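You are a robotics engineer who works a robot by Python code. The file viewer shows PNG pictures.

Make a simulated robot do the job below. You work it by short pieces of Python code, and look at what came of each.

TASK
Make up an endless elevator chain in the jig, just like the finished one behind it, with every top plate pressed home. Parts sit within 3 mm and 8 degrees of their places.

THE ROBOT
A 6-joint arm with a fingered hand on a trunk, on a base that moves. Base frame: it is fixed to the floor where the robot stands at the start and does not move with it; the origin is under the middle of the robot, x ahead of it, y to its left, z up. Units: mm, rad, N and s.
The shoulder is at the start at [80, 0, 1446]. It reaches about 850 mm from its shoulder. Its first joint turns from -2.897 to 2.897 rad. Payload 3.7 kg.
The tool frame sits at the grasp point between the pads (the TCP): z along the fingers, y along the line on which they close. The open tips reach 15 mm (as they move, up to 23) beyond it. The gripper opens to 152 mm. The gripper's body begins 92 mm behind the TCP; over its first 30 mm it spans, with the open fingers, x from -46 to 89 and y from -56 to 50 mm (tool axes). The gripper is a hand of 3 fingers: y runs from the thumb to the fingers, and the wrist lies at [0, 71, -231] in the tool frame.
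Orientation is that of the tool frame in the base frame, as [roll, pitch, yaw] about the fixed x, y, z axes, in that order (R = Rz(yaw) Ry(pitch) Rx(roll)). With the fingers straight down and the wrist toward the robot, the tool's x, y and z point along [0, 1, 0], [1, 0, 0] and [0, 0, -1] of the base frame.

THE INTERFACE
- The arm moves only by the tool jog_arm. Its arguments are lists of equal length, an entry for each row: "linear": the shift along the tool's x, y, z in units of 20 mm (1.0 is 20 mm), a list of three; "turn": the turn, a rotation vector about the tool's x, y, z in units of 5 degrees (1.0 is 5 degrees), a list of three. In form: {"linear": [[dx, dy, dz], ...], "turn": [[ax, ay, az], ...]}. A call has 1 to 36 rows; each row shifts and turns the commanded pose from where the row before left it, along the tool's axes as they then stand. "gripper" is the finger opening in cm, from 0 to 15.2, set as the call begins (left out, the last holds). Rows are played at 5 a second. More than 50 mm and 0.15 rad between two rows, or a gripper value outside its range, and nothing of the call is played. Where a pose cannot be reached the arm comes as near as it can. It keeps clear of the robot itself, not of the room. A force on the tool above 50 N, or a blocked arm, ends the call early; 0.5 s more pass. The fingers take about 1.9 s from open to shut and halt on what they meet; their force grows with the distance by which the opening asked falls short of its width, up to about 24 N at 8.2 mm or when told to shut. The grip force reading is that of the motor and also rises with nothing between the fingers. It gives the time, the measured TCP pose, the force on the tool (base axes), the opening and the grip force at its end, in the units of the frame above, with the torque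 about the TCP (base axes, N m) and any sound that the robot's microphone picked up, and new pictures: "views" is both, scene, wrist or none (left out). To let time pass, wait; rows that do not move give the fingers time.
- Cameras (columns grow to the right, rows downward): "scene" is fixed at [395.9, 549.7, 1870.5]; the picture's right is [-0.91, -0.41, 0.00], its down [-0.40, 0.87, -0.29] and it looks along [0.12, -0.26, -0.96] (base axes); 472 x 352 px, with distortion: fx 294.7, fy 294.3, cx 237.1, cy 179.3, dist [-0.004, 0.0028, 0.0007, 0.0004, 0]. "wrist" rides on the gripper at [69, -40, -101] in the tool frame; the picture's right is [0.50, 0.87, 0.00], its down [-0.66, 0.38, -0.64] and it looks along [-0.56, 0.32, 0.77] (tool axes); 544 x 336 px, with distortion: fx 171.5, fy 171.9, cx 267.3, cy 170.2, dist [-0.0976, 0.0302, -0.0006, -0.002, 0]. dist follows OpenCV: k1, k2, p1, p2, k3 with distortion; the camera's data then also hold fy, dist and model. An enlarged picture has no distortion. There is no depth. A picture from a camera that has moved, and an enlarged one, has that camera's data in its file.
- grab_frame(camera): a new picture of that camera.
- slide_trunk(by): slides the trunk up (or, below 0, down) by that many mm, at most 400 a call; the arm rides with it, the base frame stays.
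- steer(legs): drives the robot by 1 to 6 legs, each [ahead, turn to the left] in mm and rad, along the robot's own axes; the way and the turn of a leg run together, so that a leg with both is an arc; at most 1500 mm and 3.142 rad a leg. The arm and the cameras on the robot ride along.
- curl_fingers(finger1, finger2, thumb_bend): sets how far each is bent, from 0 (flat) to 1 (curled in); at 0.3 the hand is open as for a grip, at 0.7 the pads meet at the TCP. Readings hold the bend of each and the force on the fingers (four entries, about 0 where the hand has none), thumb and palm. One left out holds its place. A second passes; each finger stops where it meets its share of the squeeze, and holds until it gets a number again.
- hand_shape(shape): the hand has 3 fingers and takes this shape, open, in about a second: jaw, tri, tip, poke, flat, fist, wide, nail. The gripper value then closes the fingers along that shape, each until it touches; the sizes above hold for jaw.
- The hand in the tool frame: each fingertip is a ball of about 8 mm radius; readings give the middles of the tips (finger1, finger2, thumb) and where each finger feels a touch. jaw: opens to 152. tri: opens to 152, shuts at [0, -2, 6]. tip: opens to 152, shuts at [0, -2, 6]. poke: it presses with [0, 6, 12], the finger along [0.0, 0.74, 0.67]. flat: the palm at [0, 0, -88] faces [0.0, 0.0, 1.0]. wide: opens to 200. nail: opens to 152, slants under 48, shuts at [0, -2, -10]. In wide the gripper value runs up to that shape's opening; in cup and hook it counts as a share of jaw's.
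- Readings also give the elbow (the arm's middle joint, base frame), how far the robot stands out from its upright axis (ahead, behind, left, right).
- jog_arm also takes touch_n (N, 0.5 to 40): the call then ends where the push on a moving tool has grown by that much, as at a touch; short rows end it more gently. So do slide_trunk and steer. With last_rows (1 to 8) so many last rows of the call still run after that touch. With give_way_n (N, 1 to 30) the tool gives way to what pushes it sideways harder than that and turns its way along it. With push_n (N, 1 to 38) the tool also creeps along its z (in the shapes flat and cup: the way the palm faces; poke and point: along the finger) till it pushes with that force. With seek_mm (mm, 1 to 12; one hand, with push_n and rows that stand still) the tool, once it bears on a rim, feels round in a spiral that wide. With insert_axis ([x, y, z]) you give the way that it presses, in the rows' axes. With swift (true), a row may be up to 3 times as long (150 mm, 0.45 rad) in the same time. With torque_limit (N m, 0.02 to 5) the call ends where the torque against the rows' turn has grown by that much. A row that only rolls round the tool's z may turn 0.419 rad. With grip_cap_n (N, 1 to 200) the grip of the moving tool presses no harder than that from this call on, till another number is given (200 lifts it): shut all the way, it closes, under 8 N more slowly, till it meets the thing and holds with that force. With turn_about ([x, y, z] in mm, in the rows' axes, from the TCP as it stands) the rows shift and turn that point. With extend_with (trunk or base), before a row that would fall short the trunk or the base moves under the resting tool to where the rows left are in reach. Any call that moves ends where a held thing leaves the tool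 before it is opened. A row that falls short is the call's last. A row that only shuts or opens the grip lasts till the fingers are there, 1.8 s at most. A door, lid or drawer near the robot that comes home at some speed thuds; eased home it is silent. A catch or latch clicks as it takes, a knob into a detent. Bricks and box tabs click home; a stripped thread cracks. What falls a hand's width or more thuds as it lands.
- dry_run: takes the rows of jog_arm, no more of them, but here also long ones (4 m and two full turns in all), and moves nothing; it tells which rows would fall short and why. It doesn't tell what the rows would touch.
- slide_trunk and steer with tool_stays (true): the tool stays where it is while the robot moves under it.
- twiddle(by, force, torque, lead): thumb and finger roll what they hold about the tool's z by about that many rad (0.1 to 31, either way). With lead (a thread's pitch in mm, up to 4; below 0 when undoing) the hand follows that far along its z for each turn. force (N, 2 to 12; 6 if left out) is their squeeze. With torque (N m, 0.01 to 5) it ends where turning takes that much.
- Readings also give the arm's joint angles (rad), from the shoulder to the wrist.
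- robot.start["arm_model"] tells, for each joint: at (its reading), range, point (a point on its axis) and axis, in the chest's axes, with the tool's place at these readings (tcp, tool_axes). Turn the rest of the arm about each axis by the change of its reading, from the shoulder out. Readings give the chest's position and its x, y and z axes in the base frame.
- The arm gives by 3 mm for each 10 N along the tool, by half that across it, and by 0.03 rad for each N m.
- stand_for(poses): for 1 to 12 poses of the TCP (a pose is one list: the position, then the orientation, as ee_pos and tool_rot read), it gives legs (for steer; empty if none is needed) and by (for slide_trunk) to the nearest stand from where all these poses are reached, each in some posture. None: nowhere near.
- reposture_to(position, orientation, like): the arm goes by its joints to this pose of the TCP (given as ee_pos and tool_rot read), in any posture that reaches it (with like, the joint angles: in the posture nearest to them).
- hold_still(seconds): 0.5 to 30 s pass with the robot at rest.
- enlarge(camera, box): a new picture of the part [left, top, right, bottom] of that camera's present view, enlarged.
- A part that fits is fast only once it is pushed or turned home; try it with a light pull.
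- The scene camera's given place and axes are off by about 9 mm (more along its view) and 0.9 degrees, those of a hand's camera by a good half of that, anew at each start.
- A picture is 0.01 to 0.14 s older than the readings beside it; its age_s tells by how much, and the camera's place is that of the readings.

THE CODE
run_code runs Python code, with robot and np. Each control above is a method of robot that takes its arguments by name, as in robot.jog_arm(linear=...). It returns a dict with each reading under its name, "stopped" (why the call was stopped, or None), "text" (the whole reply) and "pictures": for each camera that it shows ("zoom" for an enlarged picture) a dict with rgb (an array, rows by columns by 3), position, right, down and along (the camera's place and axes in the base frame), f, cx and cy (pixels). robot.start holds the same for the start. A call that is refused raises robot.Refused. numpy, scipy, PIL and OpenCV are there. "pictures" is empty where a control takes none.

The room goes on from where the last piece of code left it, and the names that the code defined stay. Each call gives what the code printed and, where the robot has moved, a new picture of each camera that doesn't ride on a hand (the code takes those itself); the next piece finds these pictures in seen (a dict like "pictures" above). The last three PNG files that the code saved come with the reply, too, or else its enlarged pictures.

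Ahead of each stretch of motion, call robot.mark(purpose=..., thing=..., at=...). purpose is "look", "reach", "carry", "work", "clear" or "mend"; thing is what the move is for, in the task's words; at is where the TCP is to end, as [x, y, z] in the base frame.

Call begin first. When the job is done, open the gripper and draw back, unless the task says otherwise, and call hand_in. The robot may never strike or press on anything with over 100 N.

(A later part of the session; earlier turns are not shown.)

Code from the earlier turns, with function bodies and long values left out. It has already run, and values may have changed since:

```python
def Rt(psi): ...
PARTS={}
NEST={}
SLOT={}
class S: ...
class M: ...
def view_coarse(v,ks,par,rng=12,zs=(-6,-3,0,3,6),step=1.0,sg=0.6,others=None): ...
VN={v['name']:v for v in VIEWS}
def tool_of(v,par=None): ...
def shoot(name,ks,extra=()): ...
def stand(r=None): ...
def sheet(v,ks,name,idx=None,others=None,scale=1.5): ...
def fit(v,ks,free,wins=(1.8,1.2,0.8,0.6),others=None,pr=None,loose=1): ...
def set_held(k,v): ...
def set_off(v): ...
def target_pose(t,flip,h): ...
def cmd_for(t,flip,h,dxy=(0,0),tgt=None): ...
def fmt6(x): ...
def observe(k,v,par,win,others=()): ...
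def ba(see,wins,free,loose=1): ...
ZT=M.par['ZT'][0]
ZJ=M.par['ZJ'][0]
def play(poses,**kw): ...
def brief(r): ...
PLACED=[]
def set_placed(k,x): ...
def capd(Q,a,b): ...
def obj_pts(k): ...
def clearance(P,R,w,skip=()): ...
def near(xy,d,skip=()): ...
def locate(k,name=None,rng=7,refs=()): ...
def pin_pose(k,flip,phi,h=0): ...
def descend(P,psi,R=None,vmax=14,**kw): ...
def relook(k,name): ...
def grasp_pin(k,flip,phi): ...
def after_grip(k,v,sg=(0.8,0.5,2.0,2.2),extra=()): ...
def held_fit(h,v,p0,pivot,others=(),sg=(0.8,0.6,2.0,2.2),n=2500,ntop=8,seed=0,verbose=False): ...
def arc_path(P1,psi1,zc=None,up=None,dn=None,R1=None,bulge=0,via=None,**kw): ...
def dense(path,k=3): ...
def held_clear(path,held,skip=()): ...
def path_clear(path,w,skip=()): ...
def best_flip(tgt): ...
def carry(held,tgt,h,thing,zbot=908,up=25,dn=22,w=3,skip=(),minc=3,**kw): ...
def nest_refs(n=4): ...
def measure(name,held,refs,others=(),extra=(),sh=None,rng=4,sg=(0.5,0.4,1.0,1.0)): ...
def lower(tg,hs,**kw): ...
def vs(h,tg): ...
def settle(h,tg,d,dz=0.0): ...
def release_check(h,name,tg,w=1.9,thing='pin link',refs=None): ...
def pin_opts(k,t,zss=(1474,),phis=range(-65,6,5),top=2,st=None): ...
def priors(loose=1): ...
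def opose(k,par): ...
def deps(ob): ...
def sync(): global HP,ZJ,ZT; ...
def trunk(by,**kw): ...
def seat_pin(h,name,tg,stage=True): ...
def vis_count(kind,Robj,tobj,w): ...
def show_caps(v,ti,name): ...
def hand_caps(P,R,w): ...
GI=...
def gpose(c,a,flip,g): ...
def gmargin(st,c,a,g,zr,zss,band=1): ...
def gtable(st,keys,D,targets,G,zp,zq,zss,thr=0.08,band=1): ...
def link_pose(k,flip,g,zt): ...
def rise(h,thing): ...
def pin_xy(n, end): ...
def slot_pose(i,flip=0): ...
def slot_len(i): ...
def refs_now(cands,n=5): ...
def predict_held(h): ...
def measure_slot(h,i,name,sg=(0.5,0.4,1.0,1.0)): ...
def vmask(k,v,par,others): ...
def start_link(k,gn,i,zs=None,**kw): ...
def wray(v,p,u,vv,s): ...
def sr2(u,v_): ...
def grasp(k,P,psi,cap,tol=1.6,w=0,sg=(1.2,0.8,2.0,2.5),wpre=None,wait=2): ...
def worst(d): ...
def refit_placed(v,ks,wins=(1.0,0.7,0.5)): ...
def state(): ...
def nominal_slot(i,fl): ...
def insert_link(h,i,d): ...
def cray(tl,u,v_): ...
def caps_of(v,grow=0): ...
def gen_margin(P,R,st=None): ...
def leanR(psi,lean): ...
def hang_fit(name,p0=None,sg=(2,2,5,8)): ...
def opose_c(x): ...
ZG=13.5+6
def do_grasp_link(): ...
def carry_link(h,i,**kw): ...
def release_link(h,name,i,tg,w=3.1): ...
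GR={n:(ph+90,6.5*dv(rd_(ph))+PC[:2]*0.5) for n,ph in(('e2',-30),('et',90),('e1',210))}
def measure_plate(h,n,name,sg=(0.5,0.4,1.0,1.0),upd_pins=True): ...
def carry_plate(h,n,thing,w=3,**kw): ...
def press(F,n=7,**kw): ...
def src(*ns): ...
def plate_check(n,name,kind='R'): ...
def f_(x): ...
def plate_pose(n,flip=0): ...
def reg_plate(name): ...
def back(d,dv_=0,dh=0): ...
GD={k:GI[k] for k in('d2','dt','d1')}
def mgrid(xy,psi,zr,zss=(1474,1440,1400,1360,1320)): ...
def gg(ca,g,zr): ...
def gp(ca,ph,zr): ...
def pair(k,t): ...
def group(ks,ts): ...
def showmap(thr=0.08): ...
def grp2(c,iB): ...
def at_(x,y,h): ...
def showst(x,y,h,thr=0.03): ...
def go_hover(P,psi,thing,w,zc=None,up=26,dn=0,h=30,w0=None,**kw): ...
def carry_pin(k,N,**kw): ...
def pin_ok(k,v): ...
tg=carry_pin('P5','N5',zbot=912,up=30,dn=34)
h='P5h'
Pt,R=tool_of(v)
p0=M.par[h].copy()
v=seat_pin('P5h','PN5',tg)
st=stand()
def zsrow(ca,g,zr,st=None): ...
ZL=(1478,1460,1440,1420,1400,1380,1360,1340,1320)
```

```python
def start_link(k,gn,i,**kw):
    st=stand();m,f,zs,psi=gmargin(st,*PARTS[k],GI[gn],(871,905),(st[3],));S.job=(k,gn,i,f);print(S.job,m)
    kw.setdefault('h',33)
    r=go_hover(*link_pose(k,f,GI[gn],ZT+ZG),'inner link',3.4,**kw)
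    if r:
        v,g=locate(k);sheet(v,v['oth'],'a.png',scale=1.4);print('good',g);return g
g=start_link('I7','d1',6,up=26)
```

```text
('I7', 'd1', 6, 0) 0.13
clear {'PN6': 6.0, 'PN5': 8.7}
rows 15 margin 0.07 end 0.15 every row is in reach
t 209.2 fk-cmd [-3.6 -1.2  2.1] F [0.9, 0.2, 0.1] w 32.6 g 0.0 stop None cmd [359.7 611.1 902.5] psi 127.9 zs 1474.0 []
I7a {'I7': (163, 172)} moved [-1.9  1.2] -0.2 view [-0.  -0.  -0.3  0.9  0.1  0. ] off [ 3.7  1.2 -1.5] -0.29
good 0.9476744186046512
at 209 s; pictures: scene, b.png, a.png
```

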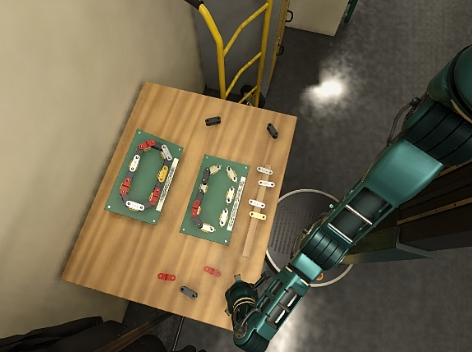

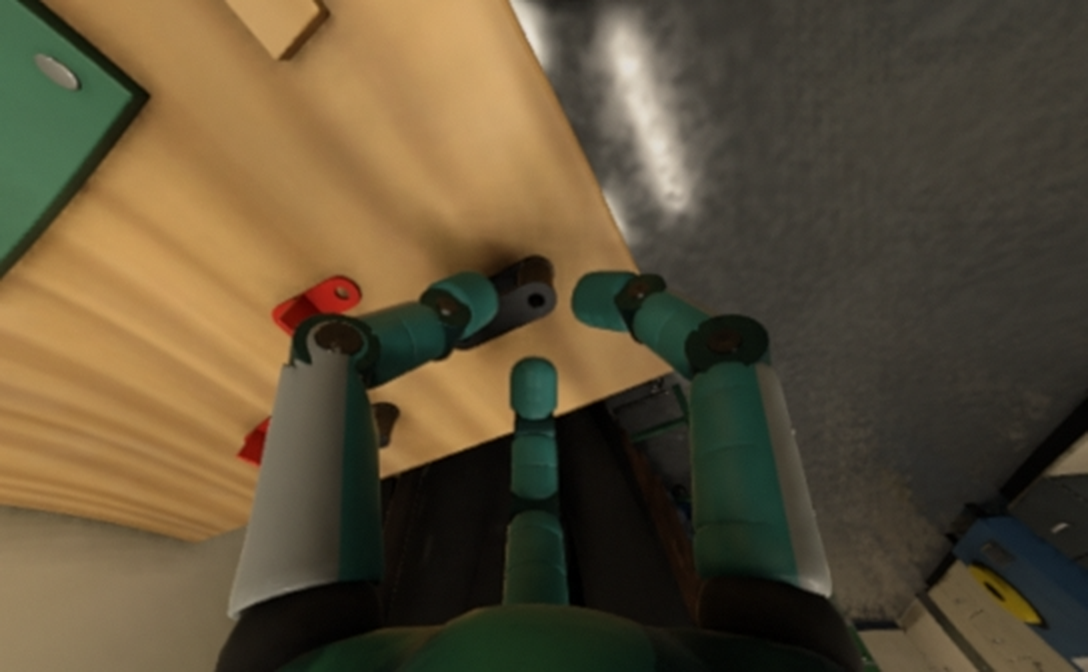

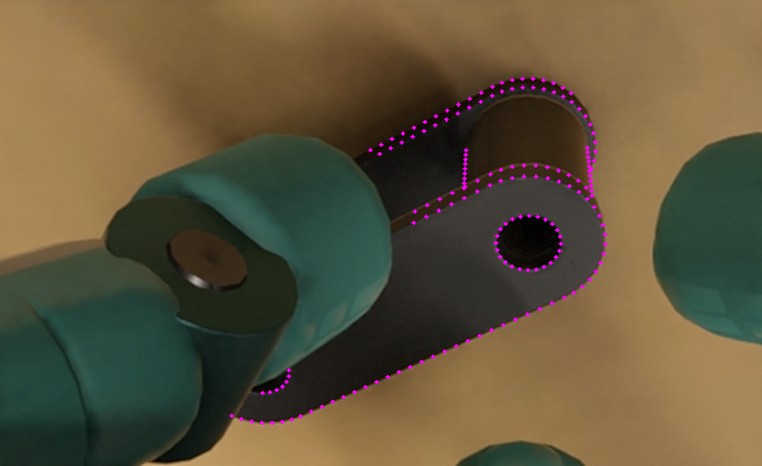

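```python
ok=do_grasp_link()
if ok: d=carry_link('I7h',6,up=42)
```

```text
{}
t 210.6 fk-cmd [-2.6 -2.7  2.4] F [-0.3, 0.3, -0.1] w 32.6 g 0.3 stop None cmd [359.5 611.5 869.1] psi 127.3 zs 1474.0 []
{'I7': (216, 249)} err [-0.42  0.81 -0.33] 0.57
t 212.3 fk-cmd [-2.9 -2.1  2.1] F [0.3, -0.2, 0.2] w 13.0 g 9.8 stop None cmd [359.5 611.5 869.1] psi 127.3 zs 1474.0 []
[9.4, 9.0, 0.0, 0.0, 8.8, 0.0] [[14.1, 8.0, 5.5], [-11.9, 6.3, 6.3], [0.0, -13.2, 6.6]] [[9.0, 5.1, 5.7], [-7.1, 5.4, 5.9], [-0.4, -9.2, 5.7]]
 gripped {'I7h': (135, 146)} xy -0.04 -0.91 yaw 0.97 z 0.31 tilt -0.59 0.20 sd xy 0.21 0.22 yaw 0.23 z 0.24 tilt 0.36 0.30
 in tool [-17.2  -9.5  19.6]
good 0.90 tilt 0.6 True
flip 0 span 41.62
held clear {'PN7': 4.5, 'PN6': 4.5} hand clear {'PN6': 12.6}
rows 14 margin 0.06 end 0.71 every row is in reach
t 215.7 fk-cmd [-3.3 -3.1  2.4] F [0.7, -0.2, -0.8] w 14.6 g 14.0 stop None cmd [517.3 427.8 918.1] psi 173.8 zs 1474.0 []
[13.2, 12.7, 0.0, 0.1, 12.4, 0.0] [[12.5, 8.3, 6.5], [-11.9, 6.3, 6.3], [0.5, -13.9, 4.8]]
I7hp {'PN6': (152, 162), 'PN7': (55, 80), 'RN1': (156, 200), 'IL7': (78, 172), 'PN1': (60, 113)} [ 1.6 -0.8  0.5 -1.1  6.2  1.5] off [ 2.9  4.1 -1.9]
 held {'I7h': (138, 149)} moved xy 0.11 -0.41 yaw -0.70 z -0.27 tilt -2.11 -0.41 sd xy 0.13 0.27 yaw 0.23 z 0.24 tilt 0.23 0.36
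 pins {'PN6': ((154, 161), [0.1, -0.07], np.float64(0.06)), 'PN7': ((58, 82), [0.02, -0.19], np.float64(-0.05))} span 41.50
 vs target: along -1.77 across -1.59 yaw -0.39 z 38.45 pitch(+end up) -1.78 roll -1.37
at 216 s; pictures: scene, c.png, b.png, a.png
```

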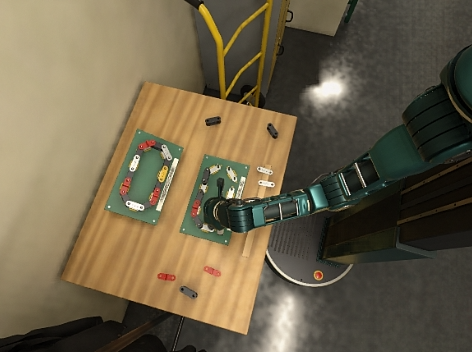

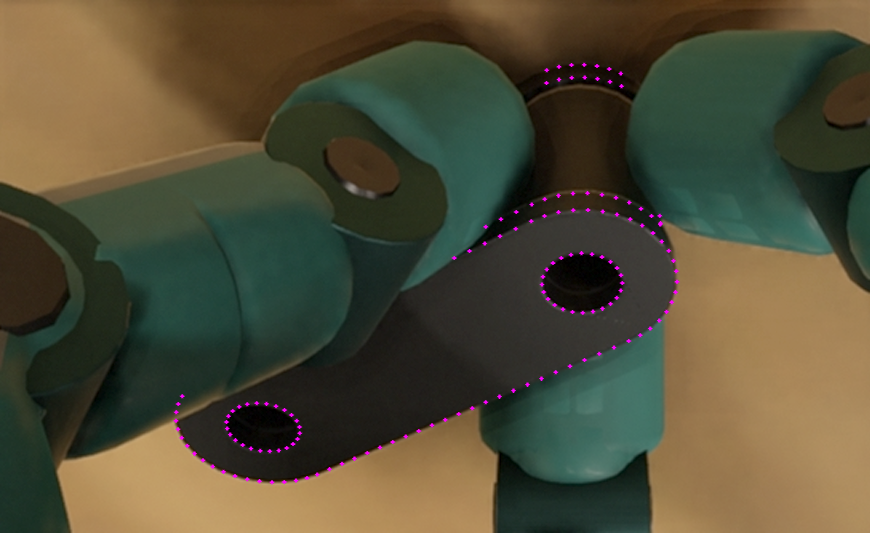

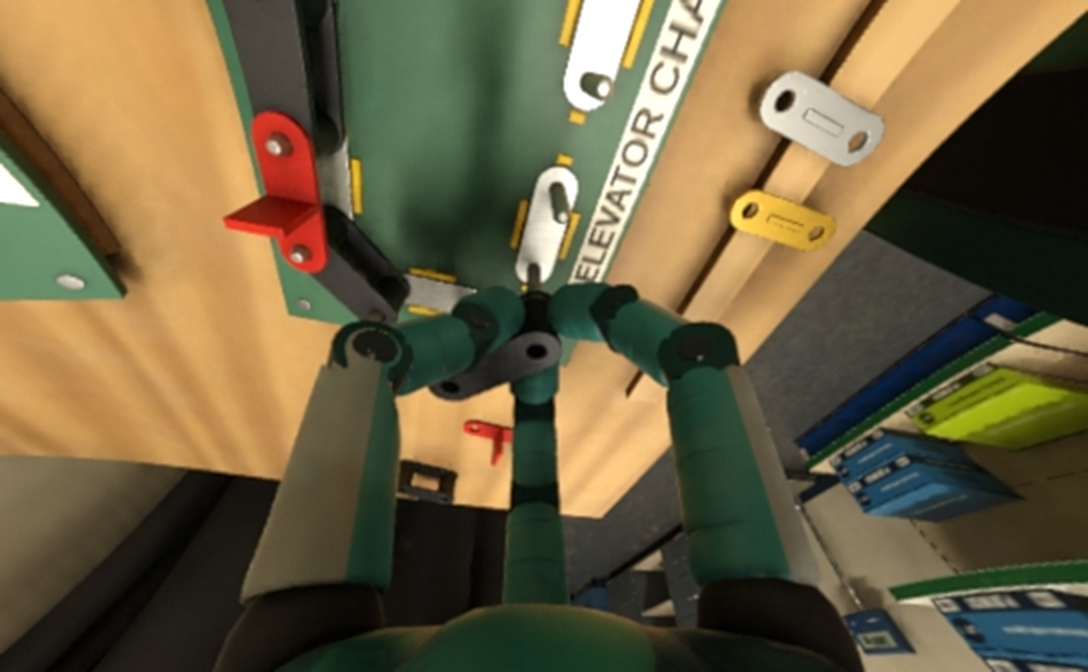

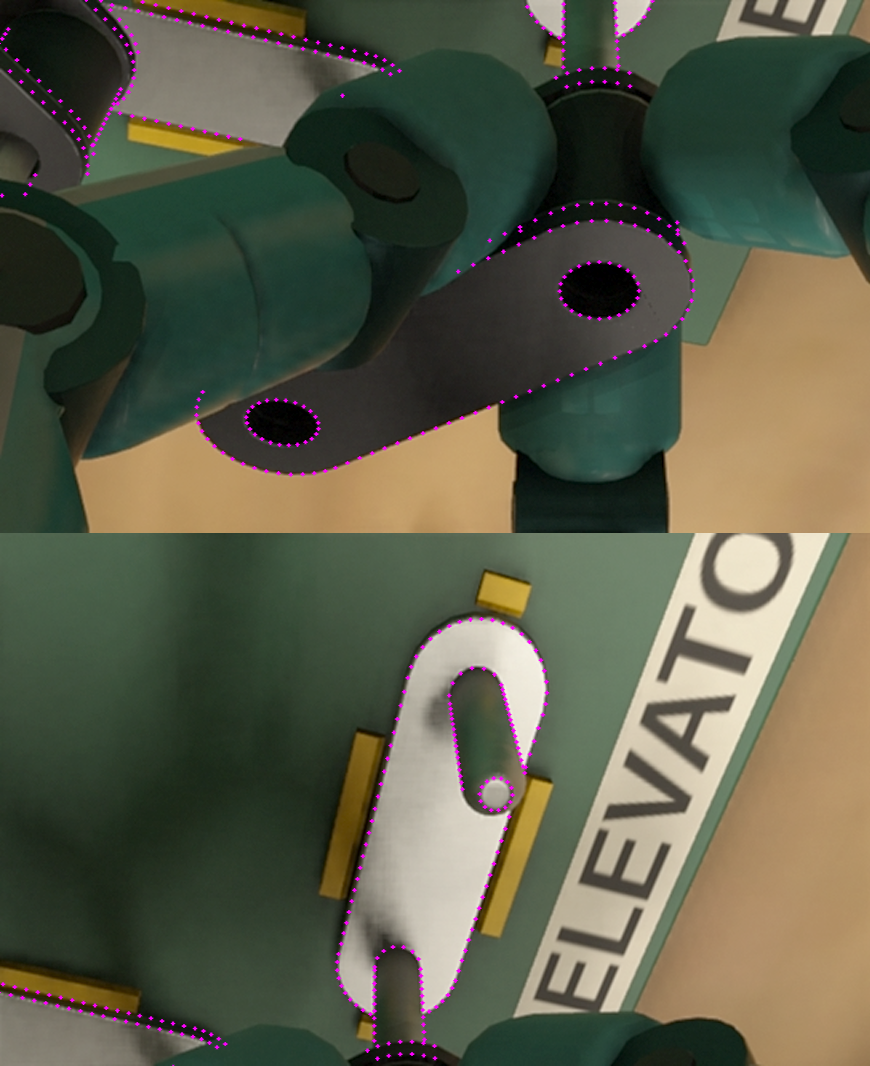

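```python
def refit_all(name,ks,nests,sig=0.7):
    h=S.held if S.held and S.held in M.par else None
    v=shoot(name,ks+nests);oth=list(dict.fromkeys(PLACED+nests+([h] if h else [])));n='v_'+v['name'];v['oth']=oth
    M.par[n][:3]-=view_coarse(v,nests+ks,M.par,3,(-2,-1,0,1,2),sg=0.4,others=oth);fit(v,nests+ks,[n],wins=(1.2,0.8),loose=2,others=oth)
    x0={k:M.par[k].copy() for k in ks}
    q,sd=fit(v,ks+nests,ks+[n],wins=(1.0,0.8,0.6,0.5),others=oth,pr={k:(x0[k],[sig,sig,.025,.1,.01,.01]) for k in ks},loose=2);set_off(v);print(q,S.off.round(1));state();return v
v=refit_all('B1',['PN6','PN7','PN5','RN1','PN1','IL7','IL1'],['N6','N5','N7','N1']);sheet(v,v['oth'],'a.png',list(range(min(8,len(v['tiles'])))),scale=1.2)
```

```text
{'PN6': (145, 160), 'PN7': (56, 84), 'PN5': (87, 96), 'RN1': (177, 200), 'PN1': (88, 113), 'IL7': (133, 173), 'IL1': (129, 131), 'N6': (66, 66), 'N5': (43, 43), 'N7': (26, 26), 'N1': (18, 18)} [ 3.2  3.9 -1.2]
IL1 0.39 0.84 0.27 | IL2 -0.11 1.31 0.80 | IL7 0.22 -0.31 -0.36 | PN1 0.48 -0.25 1.03 | PN2 0.31 0.51 0.25 | PN3 -0.65 -0.11 -2.21 | PN4 -0.35 -0.43 0.29 | PN5 -0.18 0.10 0.70 | PN6 0.14 0.17 0.06 | PN7 -0.39 -0.04 -1.35 | RN1 0.65 -0.32 1.41 |
at 216 s; pictures: a.png
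```

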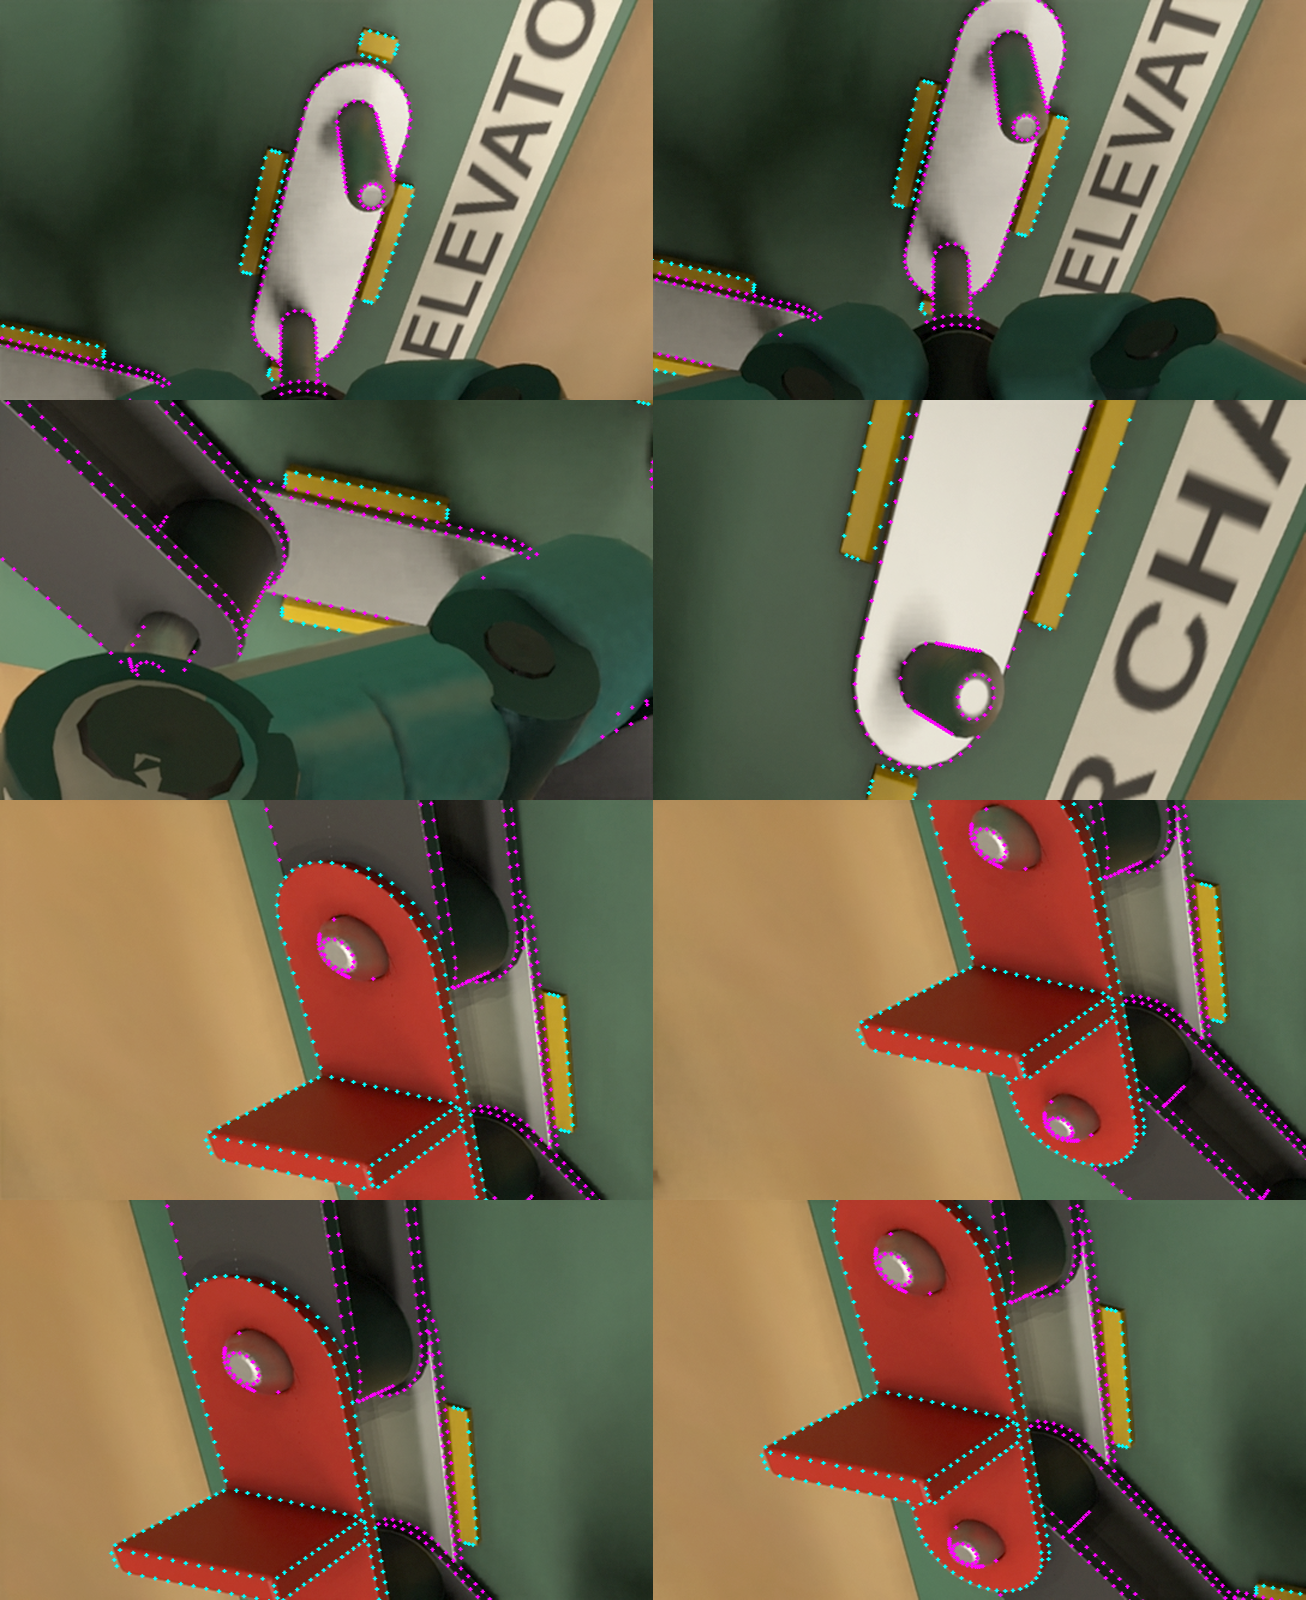

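```python
h='I7h';v=measure_slot(h,6,h+'q');tg=slot_pose(6,S.fl);d=vs(h,tg)
insert_link(h,6,d)
```

```text
I7hq {'PN6': (147, 162), 'PN7': (54, 83), 'RN1': (178, 200), 'IL7': (131, 173), 'PN1': (88, 113)} [ 0.9 -0.6 -0.2 -0.9  3.5  0.3] off [ 3.3  3.9 -1.2]
 held {'I7h': (138, 149)} moved xy 0.00 0.04 yaw -0.01 z -0.03 tilt 0.03 0.04 sd xy 0.13 0.26 yaw 0.23 z 0.23 tilt 0.23 0.37
 pins {'PN6': ((144, 160), [0.06, 0.02], np.float64(0.0)), 'PN7': ((56, 83), [-0.04, -0.02], np.float64(-0.01))} span 41.28
 vs target: along -1.61 across -1.34 yaw -0.42 z 37.77 pitch(+end up) -1.66 roll -1.37
t 216.8 fk-cmd [-2.9 -1.6  3.2] F [0.3, 0.6, -0.9] w 14.5 g 14.1 stop None cmd [517.3 429.1 914.7] psi 174.2 zs 1474.0 []
I7hs {'PN6': (151, 166), 'PN7': (68, 113), 'RN1': (176, 201), 'IL7': (142, 179), 'PN1': (88, 113)} [ 1.  -0.2 -0.3  0.1  3.3  1.2] off [ 2.6  2.  -2.1]
 held {'I7h': (140, 148)} moved xy 0.03 0.01 yaw 0.06 z -0.03 tilt -0.05 0.05 sd xy 0.13 0.27 yaw 0.23 z 0.22 tilt 0.22 0.36
 pins {'PN6': ((150, 164), [-0.02, 0.02], np.float64(-0.03)), 'PN7': ((74, 112), [0.22, -0.01], np.float64(-0.09))} span 41.41
 vs target: along 1.90 across 0.54 yaw 0.35 z 36.06 pitch(+end up) 0.13 roll -0.18
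t 217.7 fk-cmd [-3.1 -1.8  3.5] F [-0.1, -0.5, -1.6] w 14.5 g 13.7 stop None cmd [516.6 427.3 912.3] psi 173.9 zs 1474.0 []
I7hsx {'PN6': (141, 160), 'PN7': (52, 80), 'RN1': (179, 200), 'IL7': (134, 174), 'PN1': (89, 113)} [-0.2  0.2 -0.1 -0.7  3.6 -0.2] off [ 2.6  2.9 -2.5]
 held {'I7h': (139, 148)} moved xy -0.01 0.04 yaw -0.03 z -0.03 tilt 0.04 0.02 sd xy 0.13 0.28 yaw 0.23 z 0.23 tilt 0.23 0.37
 pins {'PN6': ((141, 159), [0.07, -0.03], np.float64(0.03)), 'PN7': ((51, 77), [0.03, 0.02], np.float64(-0.0))} span 41.44
 vs target: along -0.70 across -0.54 yaw -0.23 z 33.83 pitch(+end up) 0.11 roll -0.14
t 219.6 fk-cmd [-2.5 -2.5  2.8] F [0.0, 1.1, -0.7] w 14.6 g 14.9 stop None cmd [516.7 428.1 892.5] psi 174.1 zs 1474.0 []
I7hu {'PN6': (88, 121), 'PN7': (22, 34), 'RN1': (172, 200), 'IL7': (129, 159), 'PN1': (89, 115)} [ 1.2 -0.9 -0.1 -2.5  4.1 -1.7] off [ 2.2  2.9 -2.2]
 held {'I7h': (137, 147)} moved xy -0.00 0.07 yaw 0.01 z 0.07 tilt 0.20 -0.06 sd xy 0.14 0.28 yaw 0.24 z 0.23 tilt 0.24 0.37
 pins {'PN6': ((101, 119), [0.18, 0.05], np.float64(-0.53)), 'PN7': ((21, 34), [0.01, -0.08], np.float64(0.04))} span 41.09
 vs target: along 0.25 across 0.05 yaw 0.44 z 13.68 pitch(+end up) -0.25 roll 0.11
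t 221.1 fk-cmd [-2.7 -2.3  3. ] F [0.6, 0.2, -0.9] w 14.6 g 13.4 stop None cmd [516.4 427.9 878.9] psi 173.7 zs 1474.0 []
fk z above cmd 0.2756180973717619
t 222.6 fk-cmd [-2.6 -2.4  3.4] F [0.0, 0.0, 0.0] w 31.6 g 0.1 stop None cmd [516.4 427.9 878.9] psi 173.7 zs 1474.0 []
 pins {'PN6': ((136, 162), [-0.18, -0.11], np.float64(0.26)), 'PN7': ((28, 41), [0.13, 0.02], np.float64(-0.06))} span 41.46
{'PN6': (136, 162), 'PN7': (28, 41), 'RN1': (168, 200), 'PN1': (103, 125), 'IL1': (116, 122)} {'IL6': (179, 183)}
 vs target: along -0.03 across 0.19 yaw 0.23 z 0.30 pitch(+end up) -0.09 roll -0.31
{'PN6': (141, 164), 'PN7': (31, 41), 'IL6': (174, 182)}
IL1 0.39 0.84 0.27 | IL2 -0.11 1.31 0.80 | IL6 0.18 0.51 0.32 | IL7 0.22 -0.31 -0.36 | PN1 0.48 -0.25 1.03 | PN2 0.31 0.51 0.25 | PN3 -0.65 -0.11 -2.21 | PN4 -0.35 -0.43 0.29 | PN5 -0.18 0.10 0.70 | PN6 0.04 0.09 -0.09 | PN7 -0.03 -0.23 -1.16 | RN1 0.65 -0.32 1.41 |
at 223 s; pictures: scene, a.png
```

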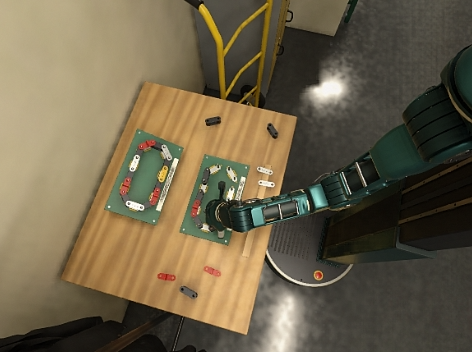

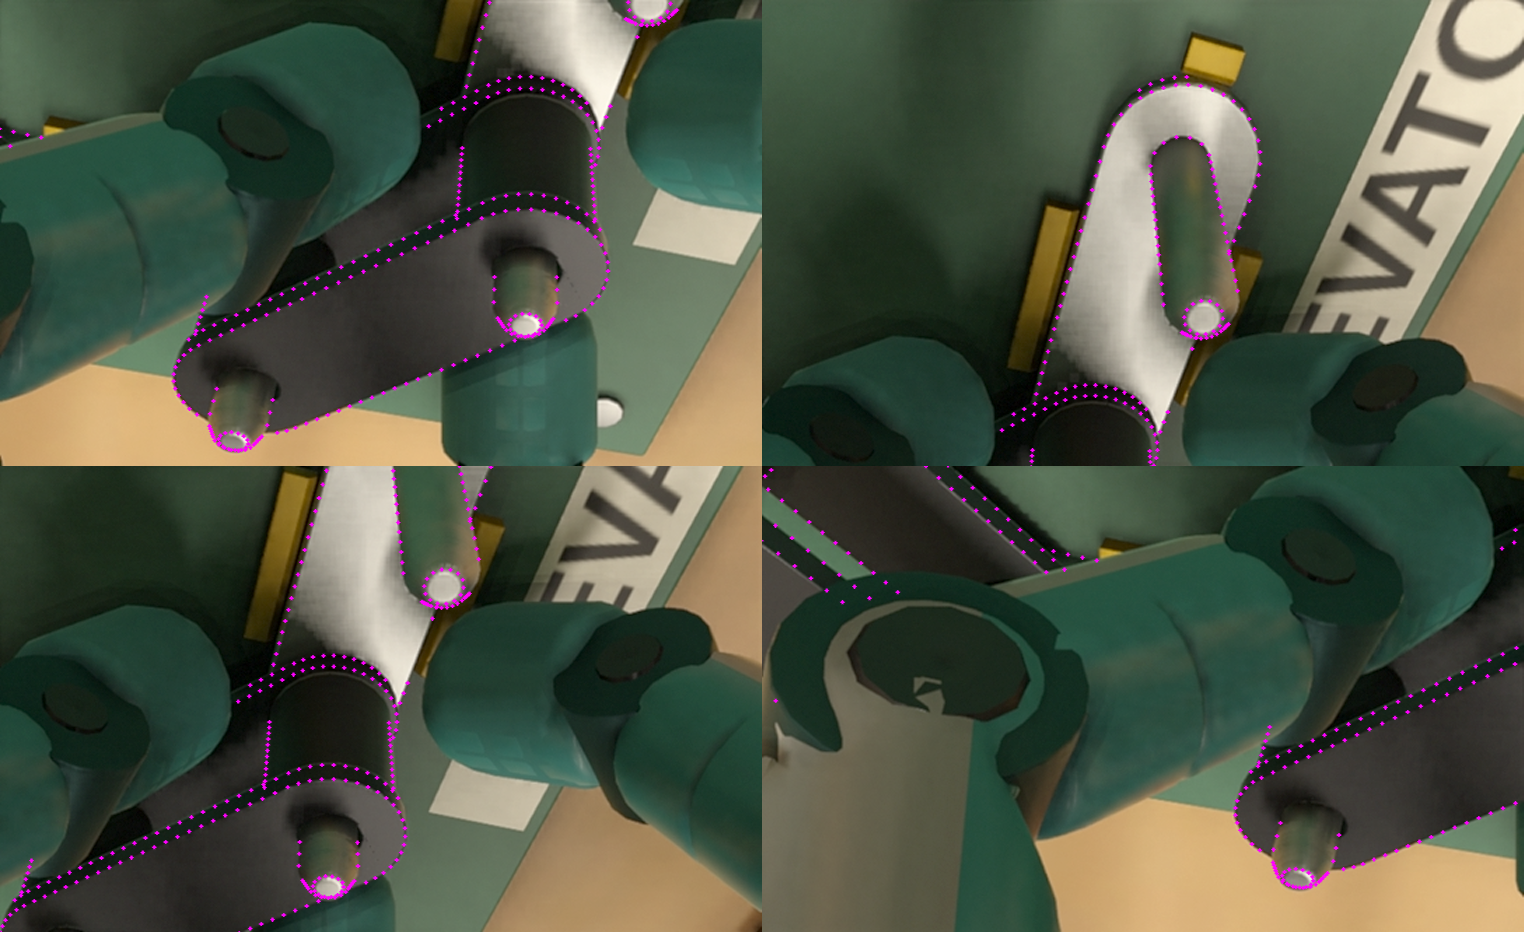

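```python
g=start_link('I3','d1',3,up=34)
if g and g>0.75:
    ok=do_grasp_link()
    if ok: d=carry_link('I3h',3,up=42)
```

```text
('I3', 'd1', 3, 1) 0.51
clear {'PN6': 10.2, 'IL6': 2.9}
rows 19 margin 0.47 end 0.52 every row is in reach
t 226.6 fk-cmd [-3.9 -1.7  1.6] F [0.5, -0.6, 0.2] w 35.3 g 0.1 stop None cmd [476.2  41.8 901.2] psi 85.5 zs 1474.0 []
I3a {'I3': (147, 162)} moved [ 0.1 -0.6] -0.0 view [-0.  -0.   0.5 -0.2 -0.4  0. ] off [ 2.8  2.1 -0.9] 0.14
good 0.9074074074074074
{}
t 227.8 fk-cmd [-3.2 -1.7  2.8] F [0.7, -0.2, 0.2] w 35.3 g 0.0 stop None cmd [476.5  40.7 869.7] psi 85.5 zs 1474.0 []
{'I3': (203, 237)} err [-0.34  0.03 -1.48] -0.0
t 229.7 fk-cmd [-3.2 -1.8  2.8] F [-0.7, 0.6, -0.2] w 15.5 g 9.7 stop None cmd [476.5  40.7 869.7] psi 85.5 zs 1474.0 []
[7.5, 8.9, 0.1, 0.1, 8.7, 0.2] [[13.8, 8.1, 6.9], [-13.5, 6.8, 5.9], [-0.5, -13.5, 5.8]] [[7.4, 5.1, 6.2], [-8.0, 4.7, 5.7], [0.3, -9.5, 4.4]]
 gripped {'I3h': (130, 145)} xy 0.14 -0.35 yaw 0.56 z 0.10 tilt -1.23 0.94 sd xy 0.27 0.15 yaw 0.25 z 0.24 tilt 0.41 0.26
 in tool [-17.3 -10.4  20.9]
good 0.90 tilt 1.6 True
flip 0 span 40.48
held clear {'PN4': 4.5, 'PN3': 4.5} hand clear {'PN4': 14.1}
rows 14 margin 0.44 end 0.61 every row is in reach
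t 233.0 fk-cmd [-2.1 -1.2  3.4] F [0.5, -0.2, -1.5] w 15.1 g 13.9 stop None cmd [577.2 240.2 919. ] psi 130.4 zs 1474.0 []
[11.3, 13.7, 0.1, 0.0, 13.3, 0.0] [[13.1, 7.9, 5.4], [-12.4, 7.0, 4.2], [-0.5, -13.5, 5.8]]
I3hp {'PN3': (37, 50), 'PN4': (122, 140), 'IL6': (131, 182), 'IL7': (164, 192), 'PN5': (66, 115)} [ 1.2  0.9 -0.2  0.1  0.2 -0.1] off [ 2.   1.2 -2.6]
 held {'I3h': (118, 143)} moved xy -0.66 -0.18 yaw 0.25 z -0.36 tilt -0.40 1.70 sd xy 0.21 0.22 yaw 0.25 z 0.25 tilt 0.38 0.32
 pins {'PN3': ((41, 50), [0.05, -0.16], np.float64(0.04)), 'PN4': ((121, 140), [-0.11, -0.01], np.float64(-0.17))} span 40.66
 vs target: along 0.03 across -0.77 yaw 0.41 z 38.91 pitch(+end up) 1.42 roll 0.14
at 233 s; pictures: scene, c.png, b.png, a.png
```

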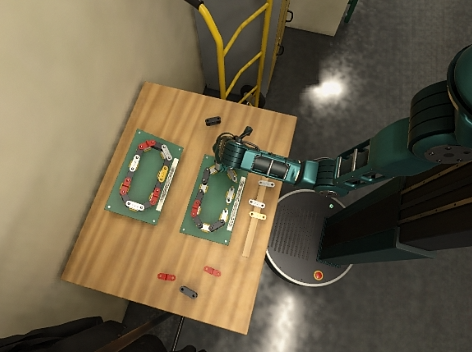

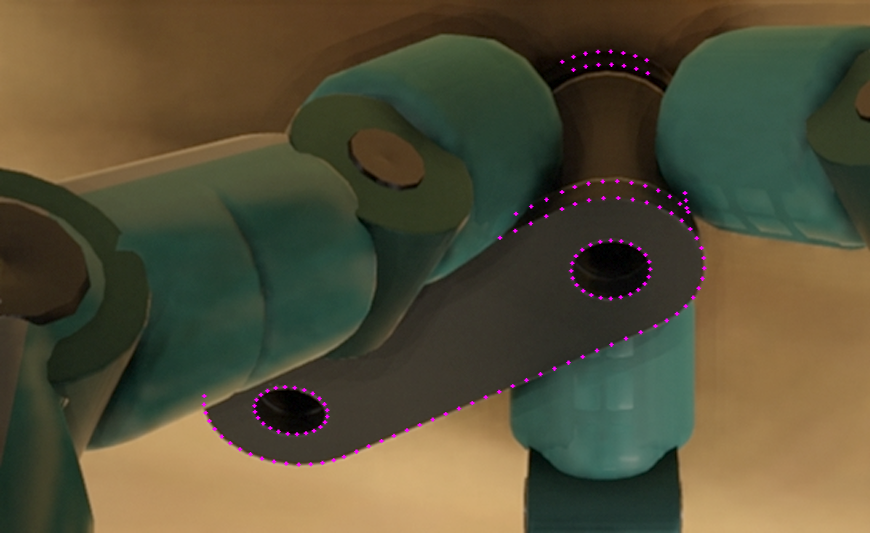

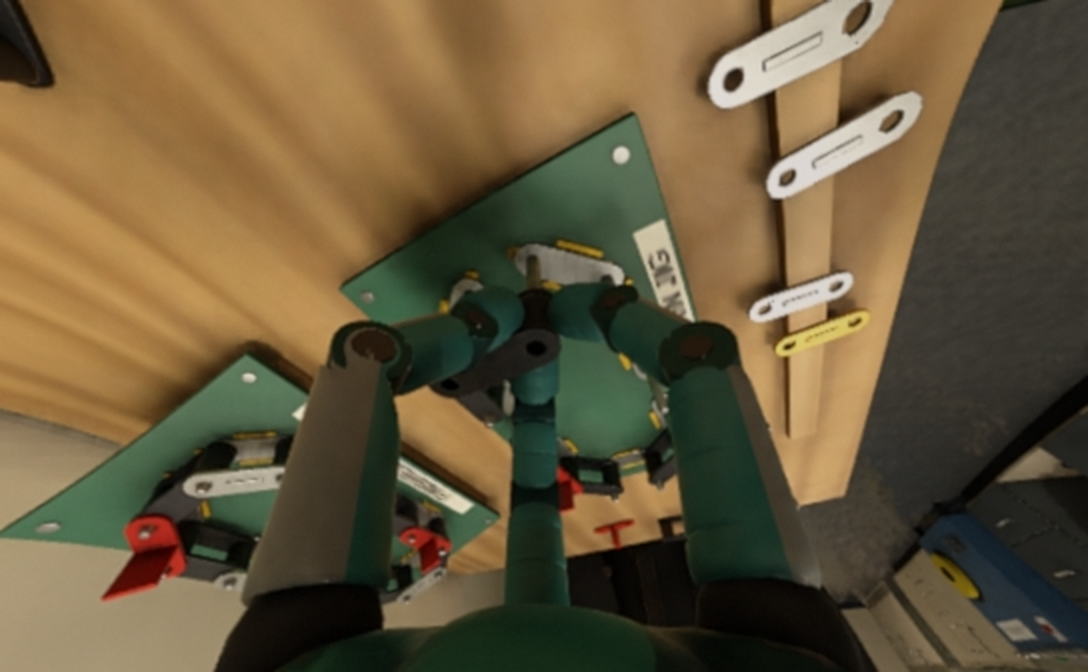

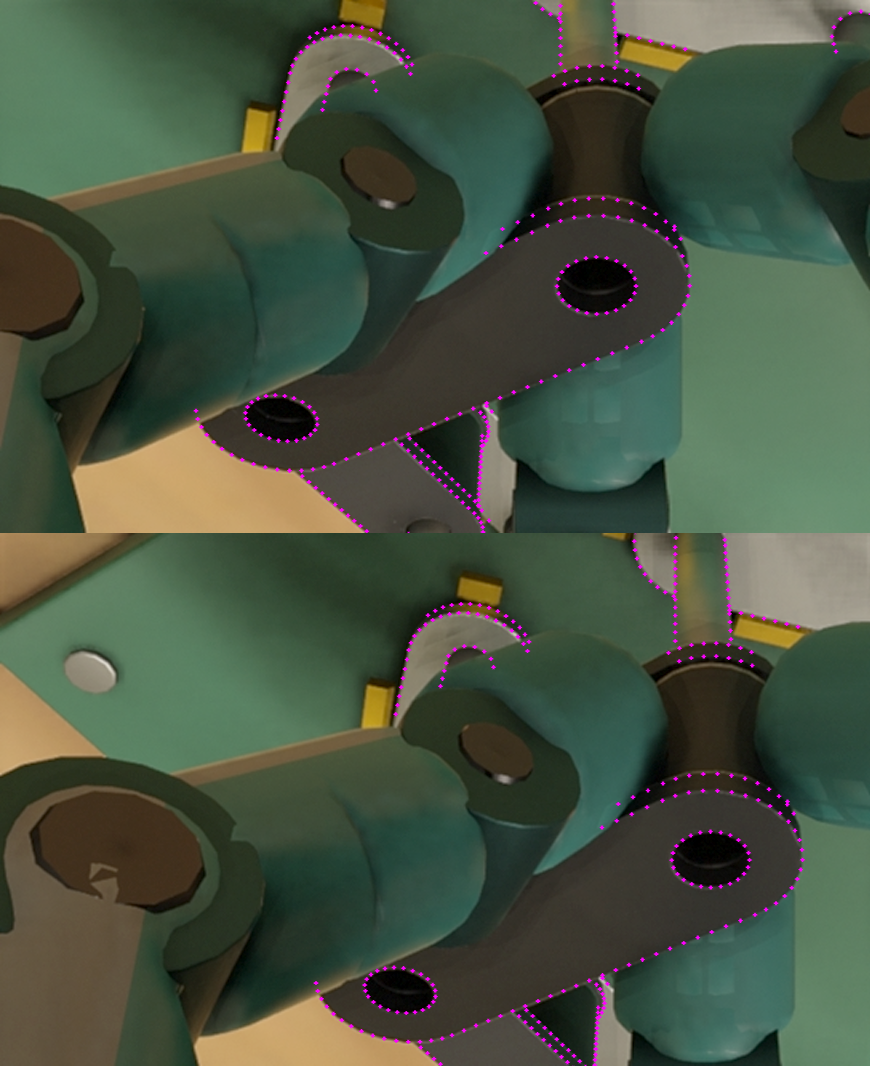

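```python
insert_link('I3h',3,d)
```

```text
t 234.1 fk-cmd [-4.2 -1.2  3.2] F [0.3, -0.3, -1.7] w 15.0 g 13.9 stop None cmd [576.9 239.5 914.5] psi 130.0 zs 1473.9 []
I3hs {'PN3': (29, 39), 'PN4': (112, 128), 'IL6': (109, 176), 'PN5': (64, 128), 'IL7': (167, 193)} [-0.1  0.8 -0.7 -1.8 -0.5 -1.1] off [ 2.7  1.5 -2.4]
 held {'I3h': (122, 145)} moved xy -0.06 -0.05 yaw 0.16 z 0.11 tilt 0.00 -0.28 sd xy 0.21 0.22 yaw 0.26 z 0.24 tilt 0.38 0.31
 pins {'PN3': ((28, 39), [0.03, -0.08], np.float64(0.05)), 'PN4': ((110, 125), [0.02, -0.07], np.float64(0.0))} span 40.69
 vs target: along 0.75 across 0.09 yaw 0.10 z 34.81 pitch(+end up) -0.02 roll -0.16
t 235.0 fk-cmd [-4.5 -2.3  3. ] F [0.9, 0.5, -1.2] w 15.1 g 14.1 stop None cmd [577.6 239.8 913.3] psi 129.9 zs 1473.9 []
I3hsx {'PN3': (22, 49), 'PN4': (89, 114), 'PN5': (69, 135), 'IL7': (165, 193), 'IL6': (104, 174)} [ 0.4  1.8 -0.2 -1.2 -1.1 -0.6] off [ 2.7  2.7 -2.4]
 held {'I3h': (122, 145)} moved xy -0.01 0.09 yaw 0.04 z 0.11 tilt 0.41 -0.08 sd xy 0.20 0.20 yaw 0.25 z 0.23 tilt 0.36 0.30
 pins {'PN3': ((22, 32), [0.07, -0.02], np.float64(0.04)), 'PN4': ((99, 118), [0.09, -0.12], np.float64(-0.08))} span 40.71
 vs target: along 0.21 across 1.15 yaw 0.01 z 33.56 pitch(+end up) -0.25 roll -0.06
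t 236.9 fk-cmd [-4.4 -3.3  1.7] F [-0.1, -0.8, -0.5] w 14.5 g 13.4 stop None cmd [577.6 241.  893.8] psi 129.9 zs 1473.9 []
I3hu {'PN3': (29, 37), 'PN4': (63, 83), 'IL2': (163, 179), 'PN5': (76, 158), 'IL7': (181, 200)} [ 0.7  0.5 -1.  -0.8  2.   0.3] off [ 2.3  2.5 -0.7]
 held {'I3h': (134, 148)} moved xy -0.16 0.18 yaw 0.47 z 0.07 tilt 0.34 0.06 sd xy 0.21 0.23 yaw 0.26 z 0.23 tilt 0.35 0.32
 pins {'PN3': ((24, 37), [-0.12, 0.02], np.float64(0.09)), 'PN4': ((64, 82), [-0.15, -0.01], np.float64(-0.22))} span 40.82
 vs target: along -0.50 across -0.94 yaw 1.82 z 12.50 pitch(+end up) -0.13 roll -0.50
t 238.4 fk-cmd [-4.2 -1.9  3.6] F [0.7, -0.8, -0.1] w 14.6 g 14.3 stop None cmd [577.2 240.8 881.6] psi 128.1 zs 1473.9 []
fk z above cmd 1.8743889983468307
t 239.6 fk-cmd [-3.8 -1.8  3.7] F [1.0, 0.3, -0.3] w 30.1 g 0.1 stop None cmd [577.2 240.8 881.6] psi 128.1 zs 1473.9 []
 pins {'PN3': ((61, 75), [0.26, -0.07], np.float64(0.52)), 'PN4': ((89, 114), [-0.49, 0.16], np.float64(-0.19))} span 41.69
{'PN3': (61, 75), 'PN4': (89, 114), 'IL2': (163, 228), 'PN5': (106, 180), 'IL7': (185, 205)} {'IL3': (163, 176)}
 vs target: along -0.07 across 0.10 yaw 0.14 z 0.62 pitch(+end up) -0.12 roll 0.22
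{'PN3': (65, 75), 'PN4': (100, 122), 'IL3': (155, 176)}
IL1 0.39 0.84 0.27 | IL2 -0.11 1.31 0.80 | IL3 -0.17 -0.35 -0.00 | IL6 0.18 0.51 0.32 | IL7 0.22 -0.31 -0.36 | PN1 0.48 -0.25 1.03 | PN2 0.31 0.51 0.25 | PN3 -0.30 0.26 -1.31 | PN4 0.32 -0.06 -0.65 | PN5 -0.18 0.10 0.70 | PN6 0.04 0.09 -0.09 | PN7 -0.03 -0.23 -1.16 | RN1 0.65 -0.32 1.41 |
at 240 s; pictures: scene, a.png
```

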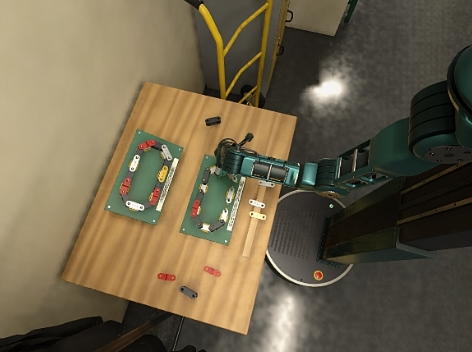

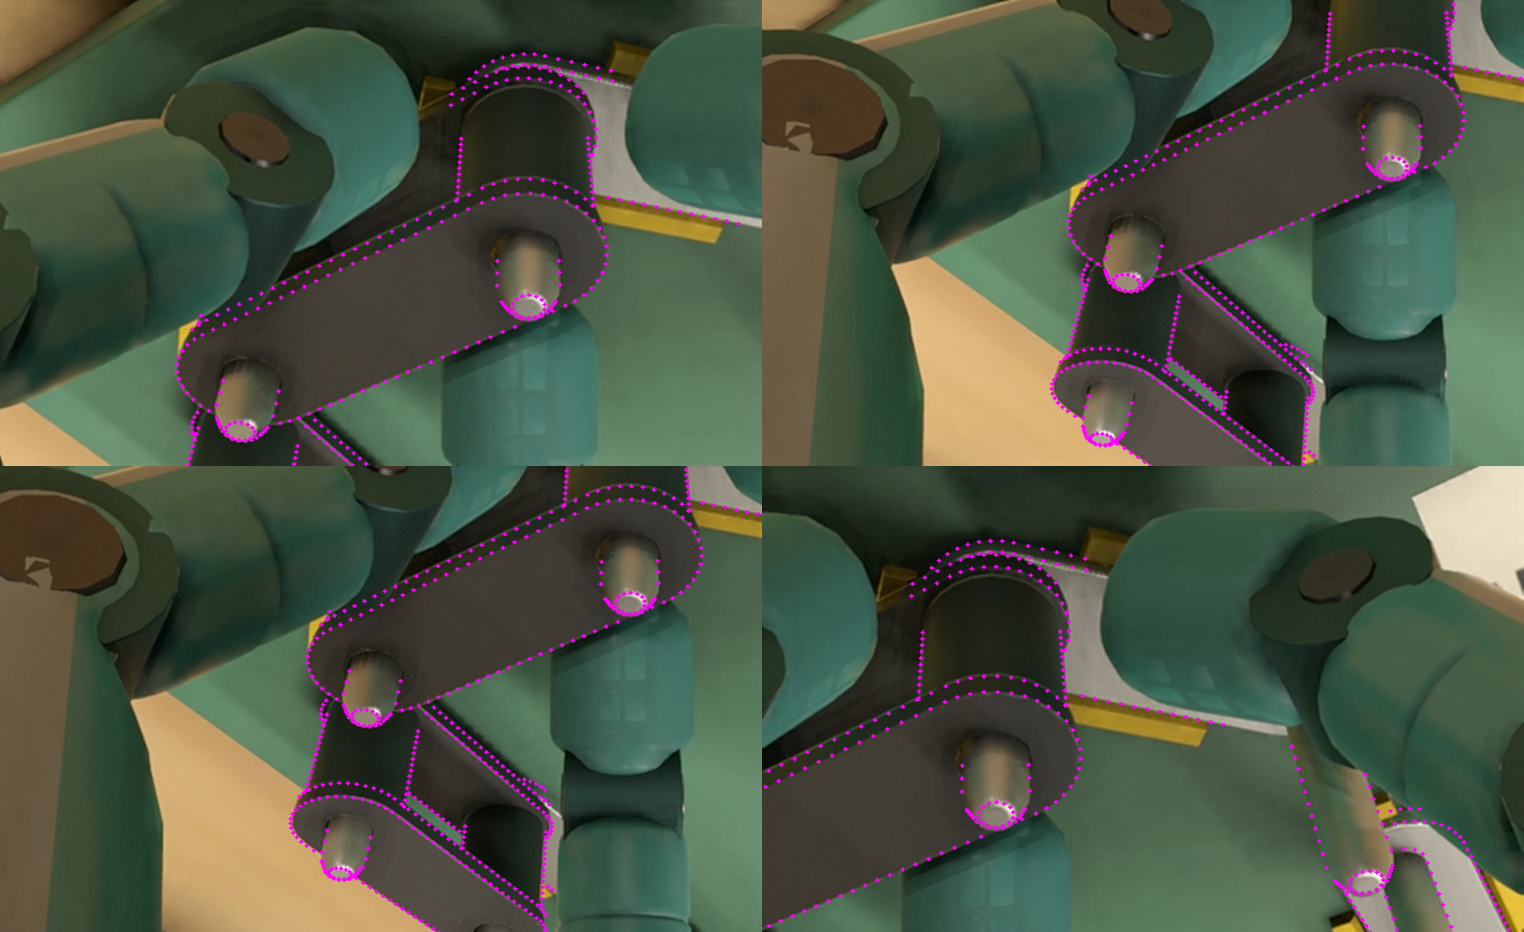

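```python
sync();k,gn,i='I2','d2',5;st=stand();m,f,zs,psi=gmargin(st,*PARTS[k],GI[gn],(871,905),(st[3]-120,));S.job=(k,gn,i,f);print(S.job,m)
P,psi=link_pose(k,f,GI[gn],ZT+ZG)
r=go_hover(P,psi,'inner link',3.4,up=36,h=35+120)
if r:
    r=trunk(-120);v,g=locate(k);sheet(v,v['oth'],'a.png',scale=1.4);print('good',g)
```

```text
('I2', 'd2', 5, 1) 0.19
clear {'PN4': 11.7, 'IL3': 3.1}
rows 13 margin 0.29 end 0.29 every row is in reach
t 243.2 fk-cmd [-4.1 -2.2  2.7] F [-0.1, 0.4, -0.6] w 34.3 g 0.0 stop None cmd [ 732.8   98.2 1023.1] psi 97.9 zs 1473.9 []
t 245.3 fk-cmd [-3.5 -2.8  2.1] F [-1.3, 0.1, -0.5] w 34.3 g 0.0 stop None cmd [732.8  98.2 901.9] psi 97.9 zs 1352.7 []
I2a {'I2': (157, 169)} moved [0.4 0.1] 0.0 view [-0.  -0.  -0.  -0.3  0.4  0. ] off [ 2.6  2.4 -4. ] 0.01
good 0.9289940828402367
at 245 s; pictures: scene, b.png, a.png
```

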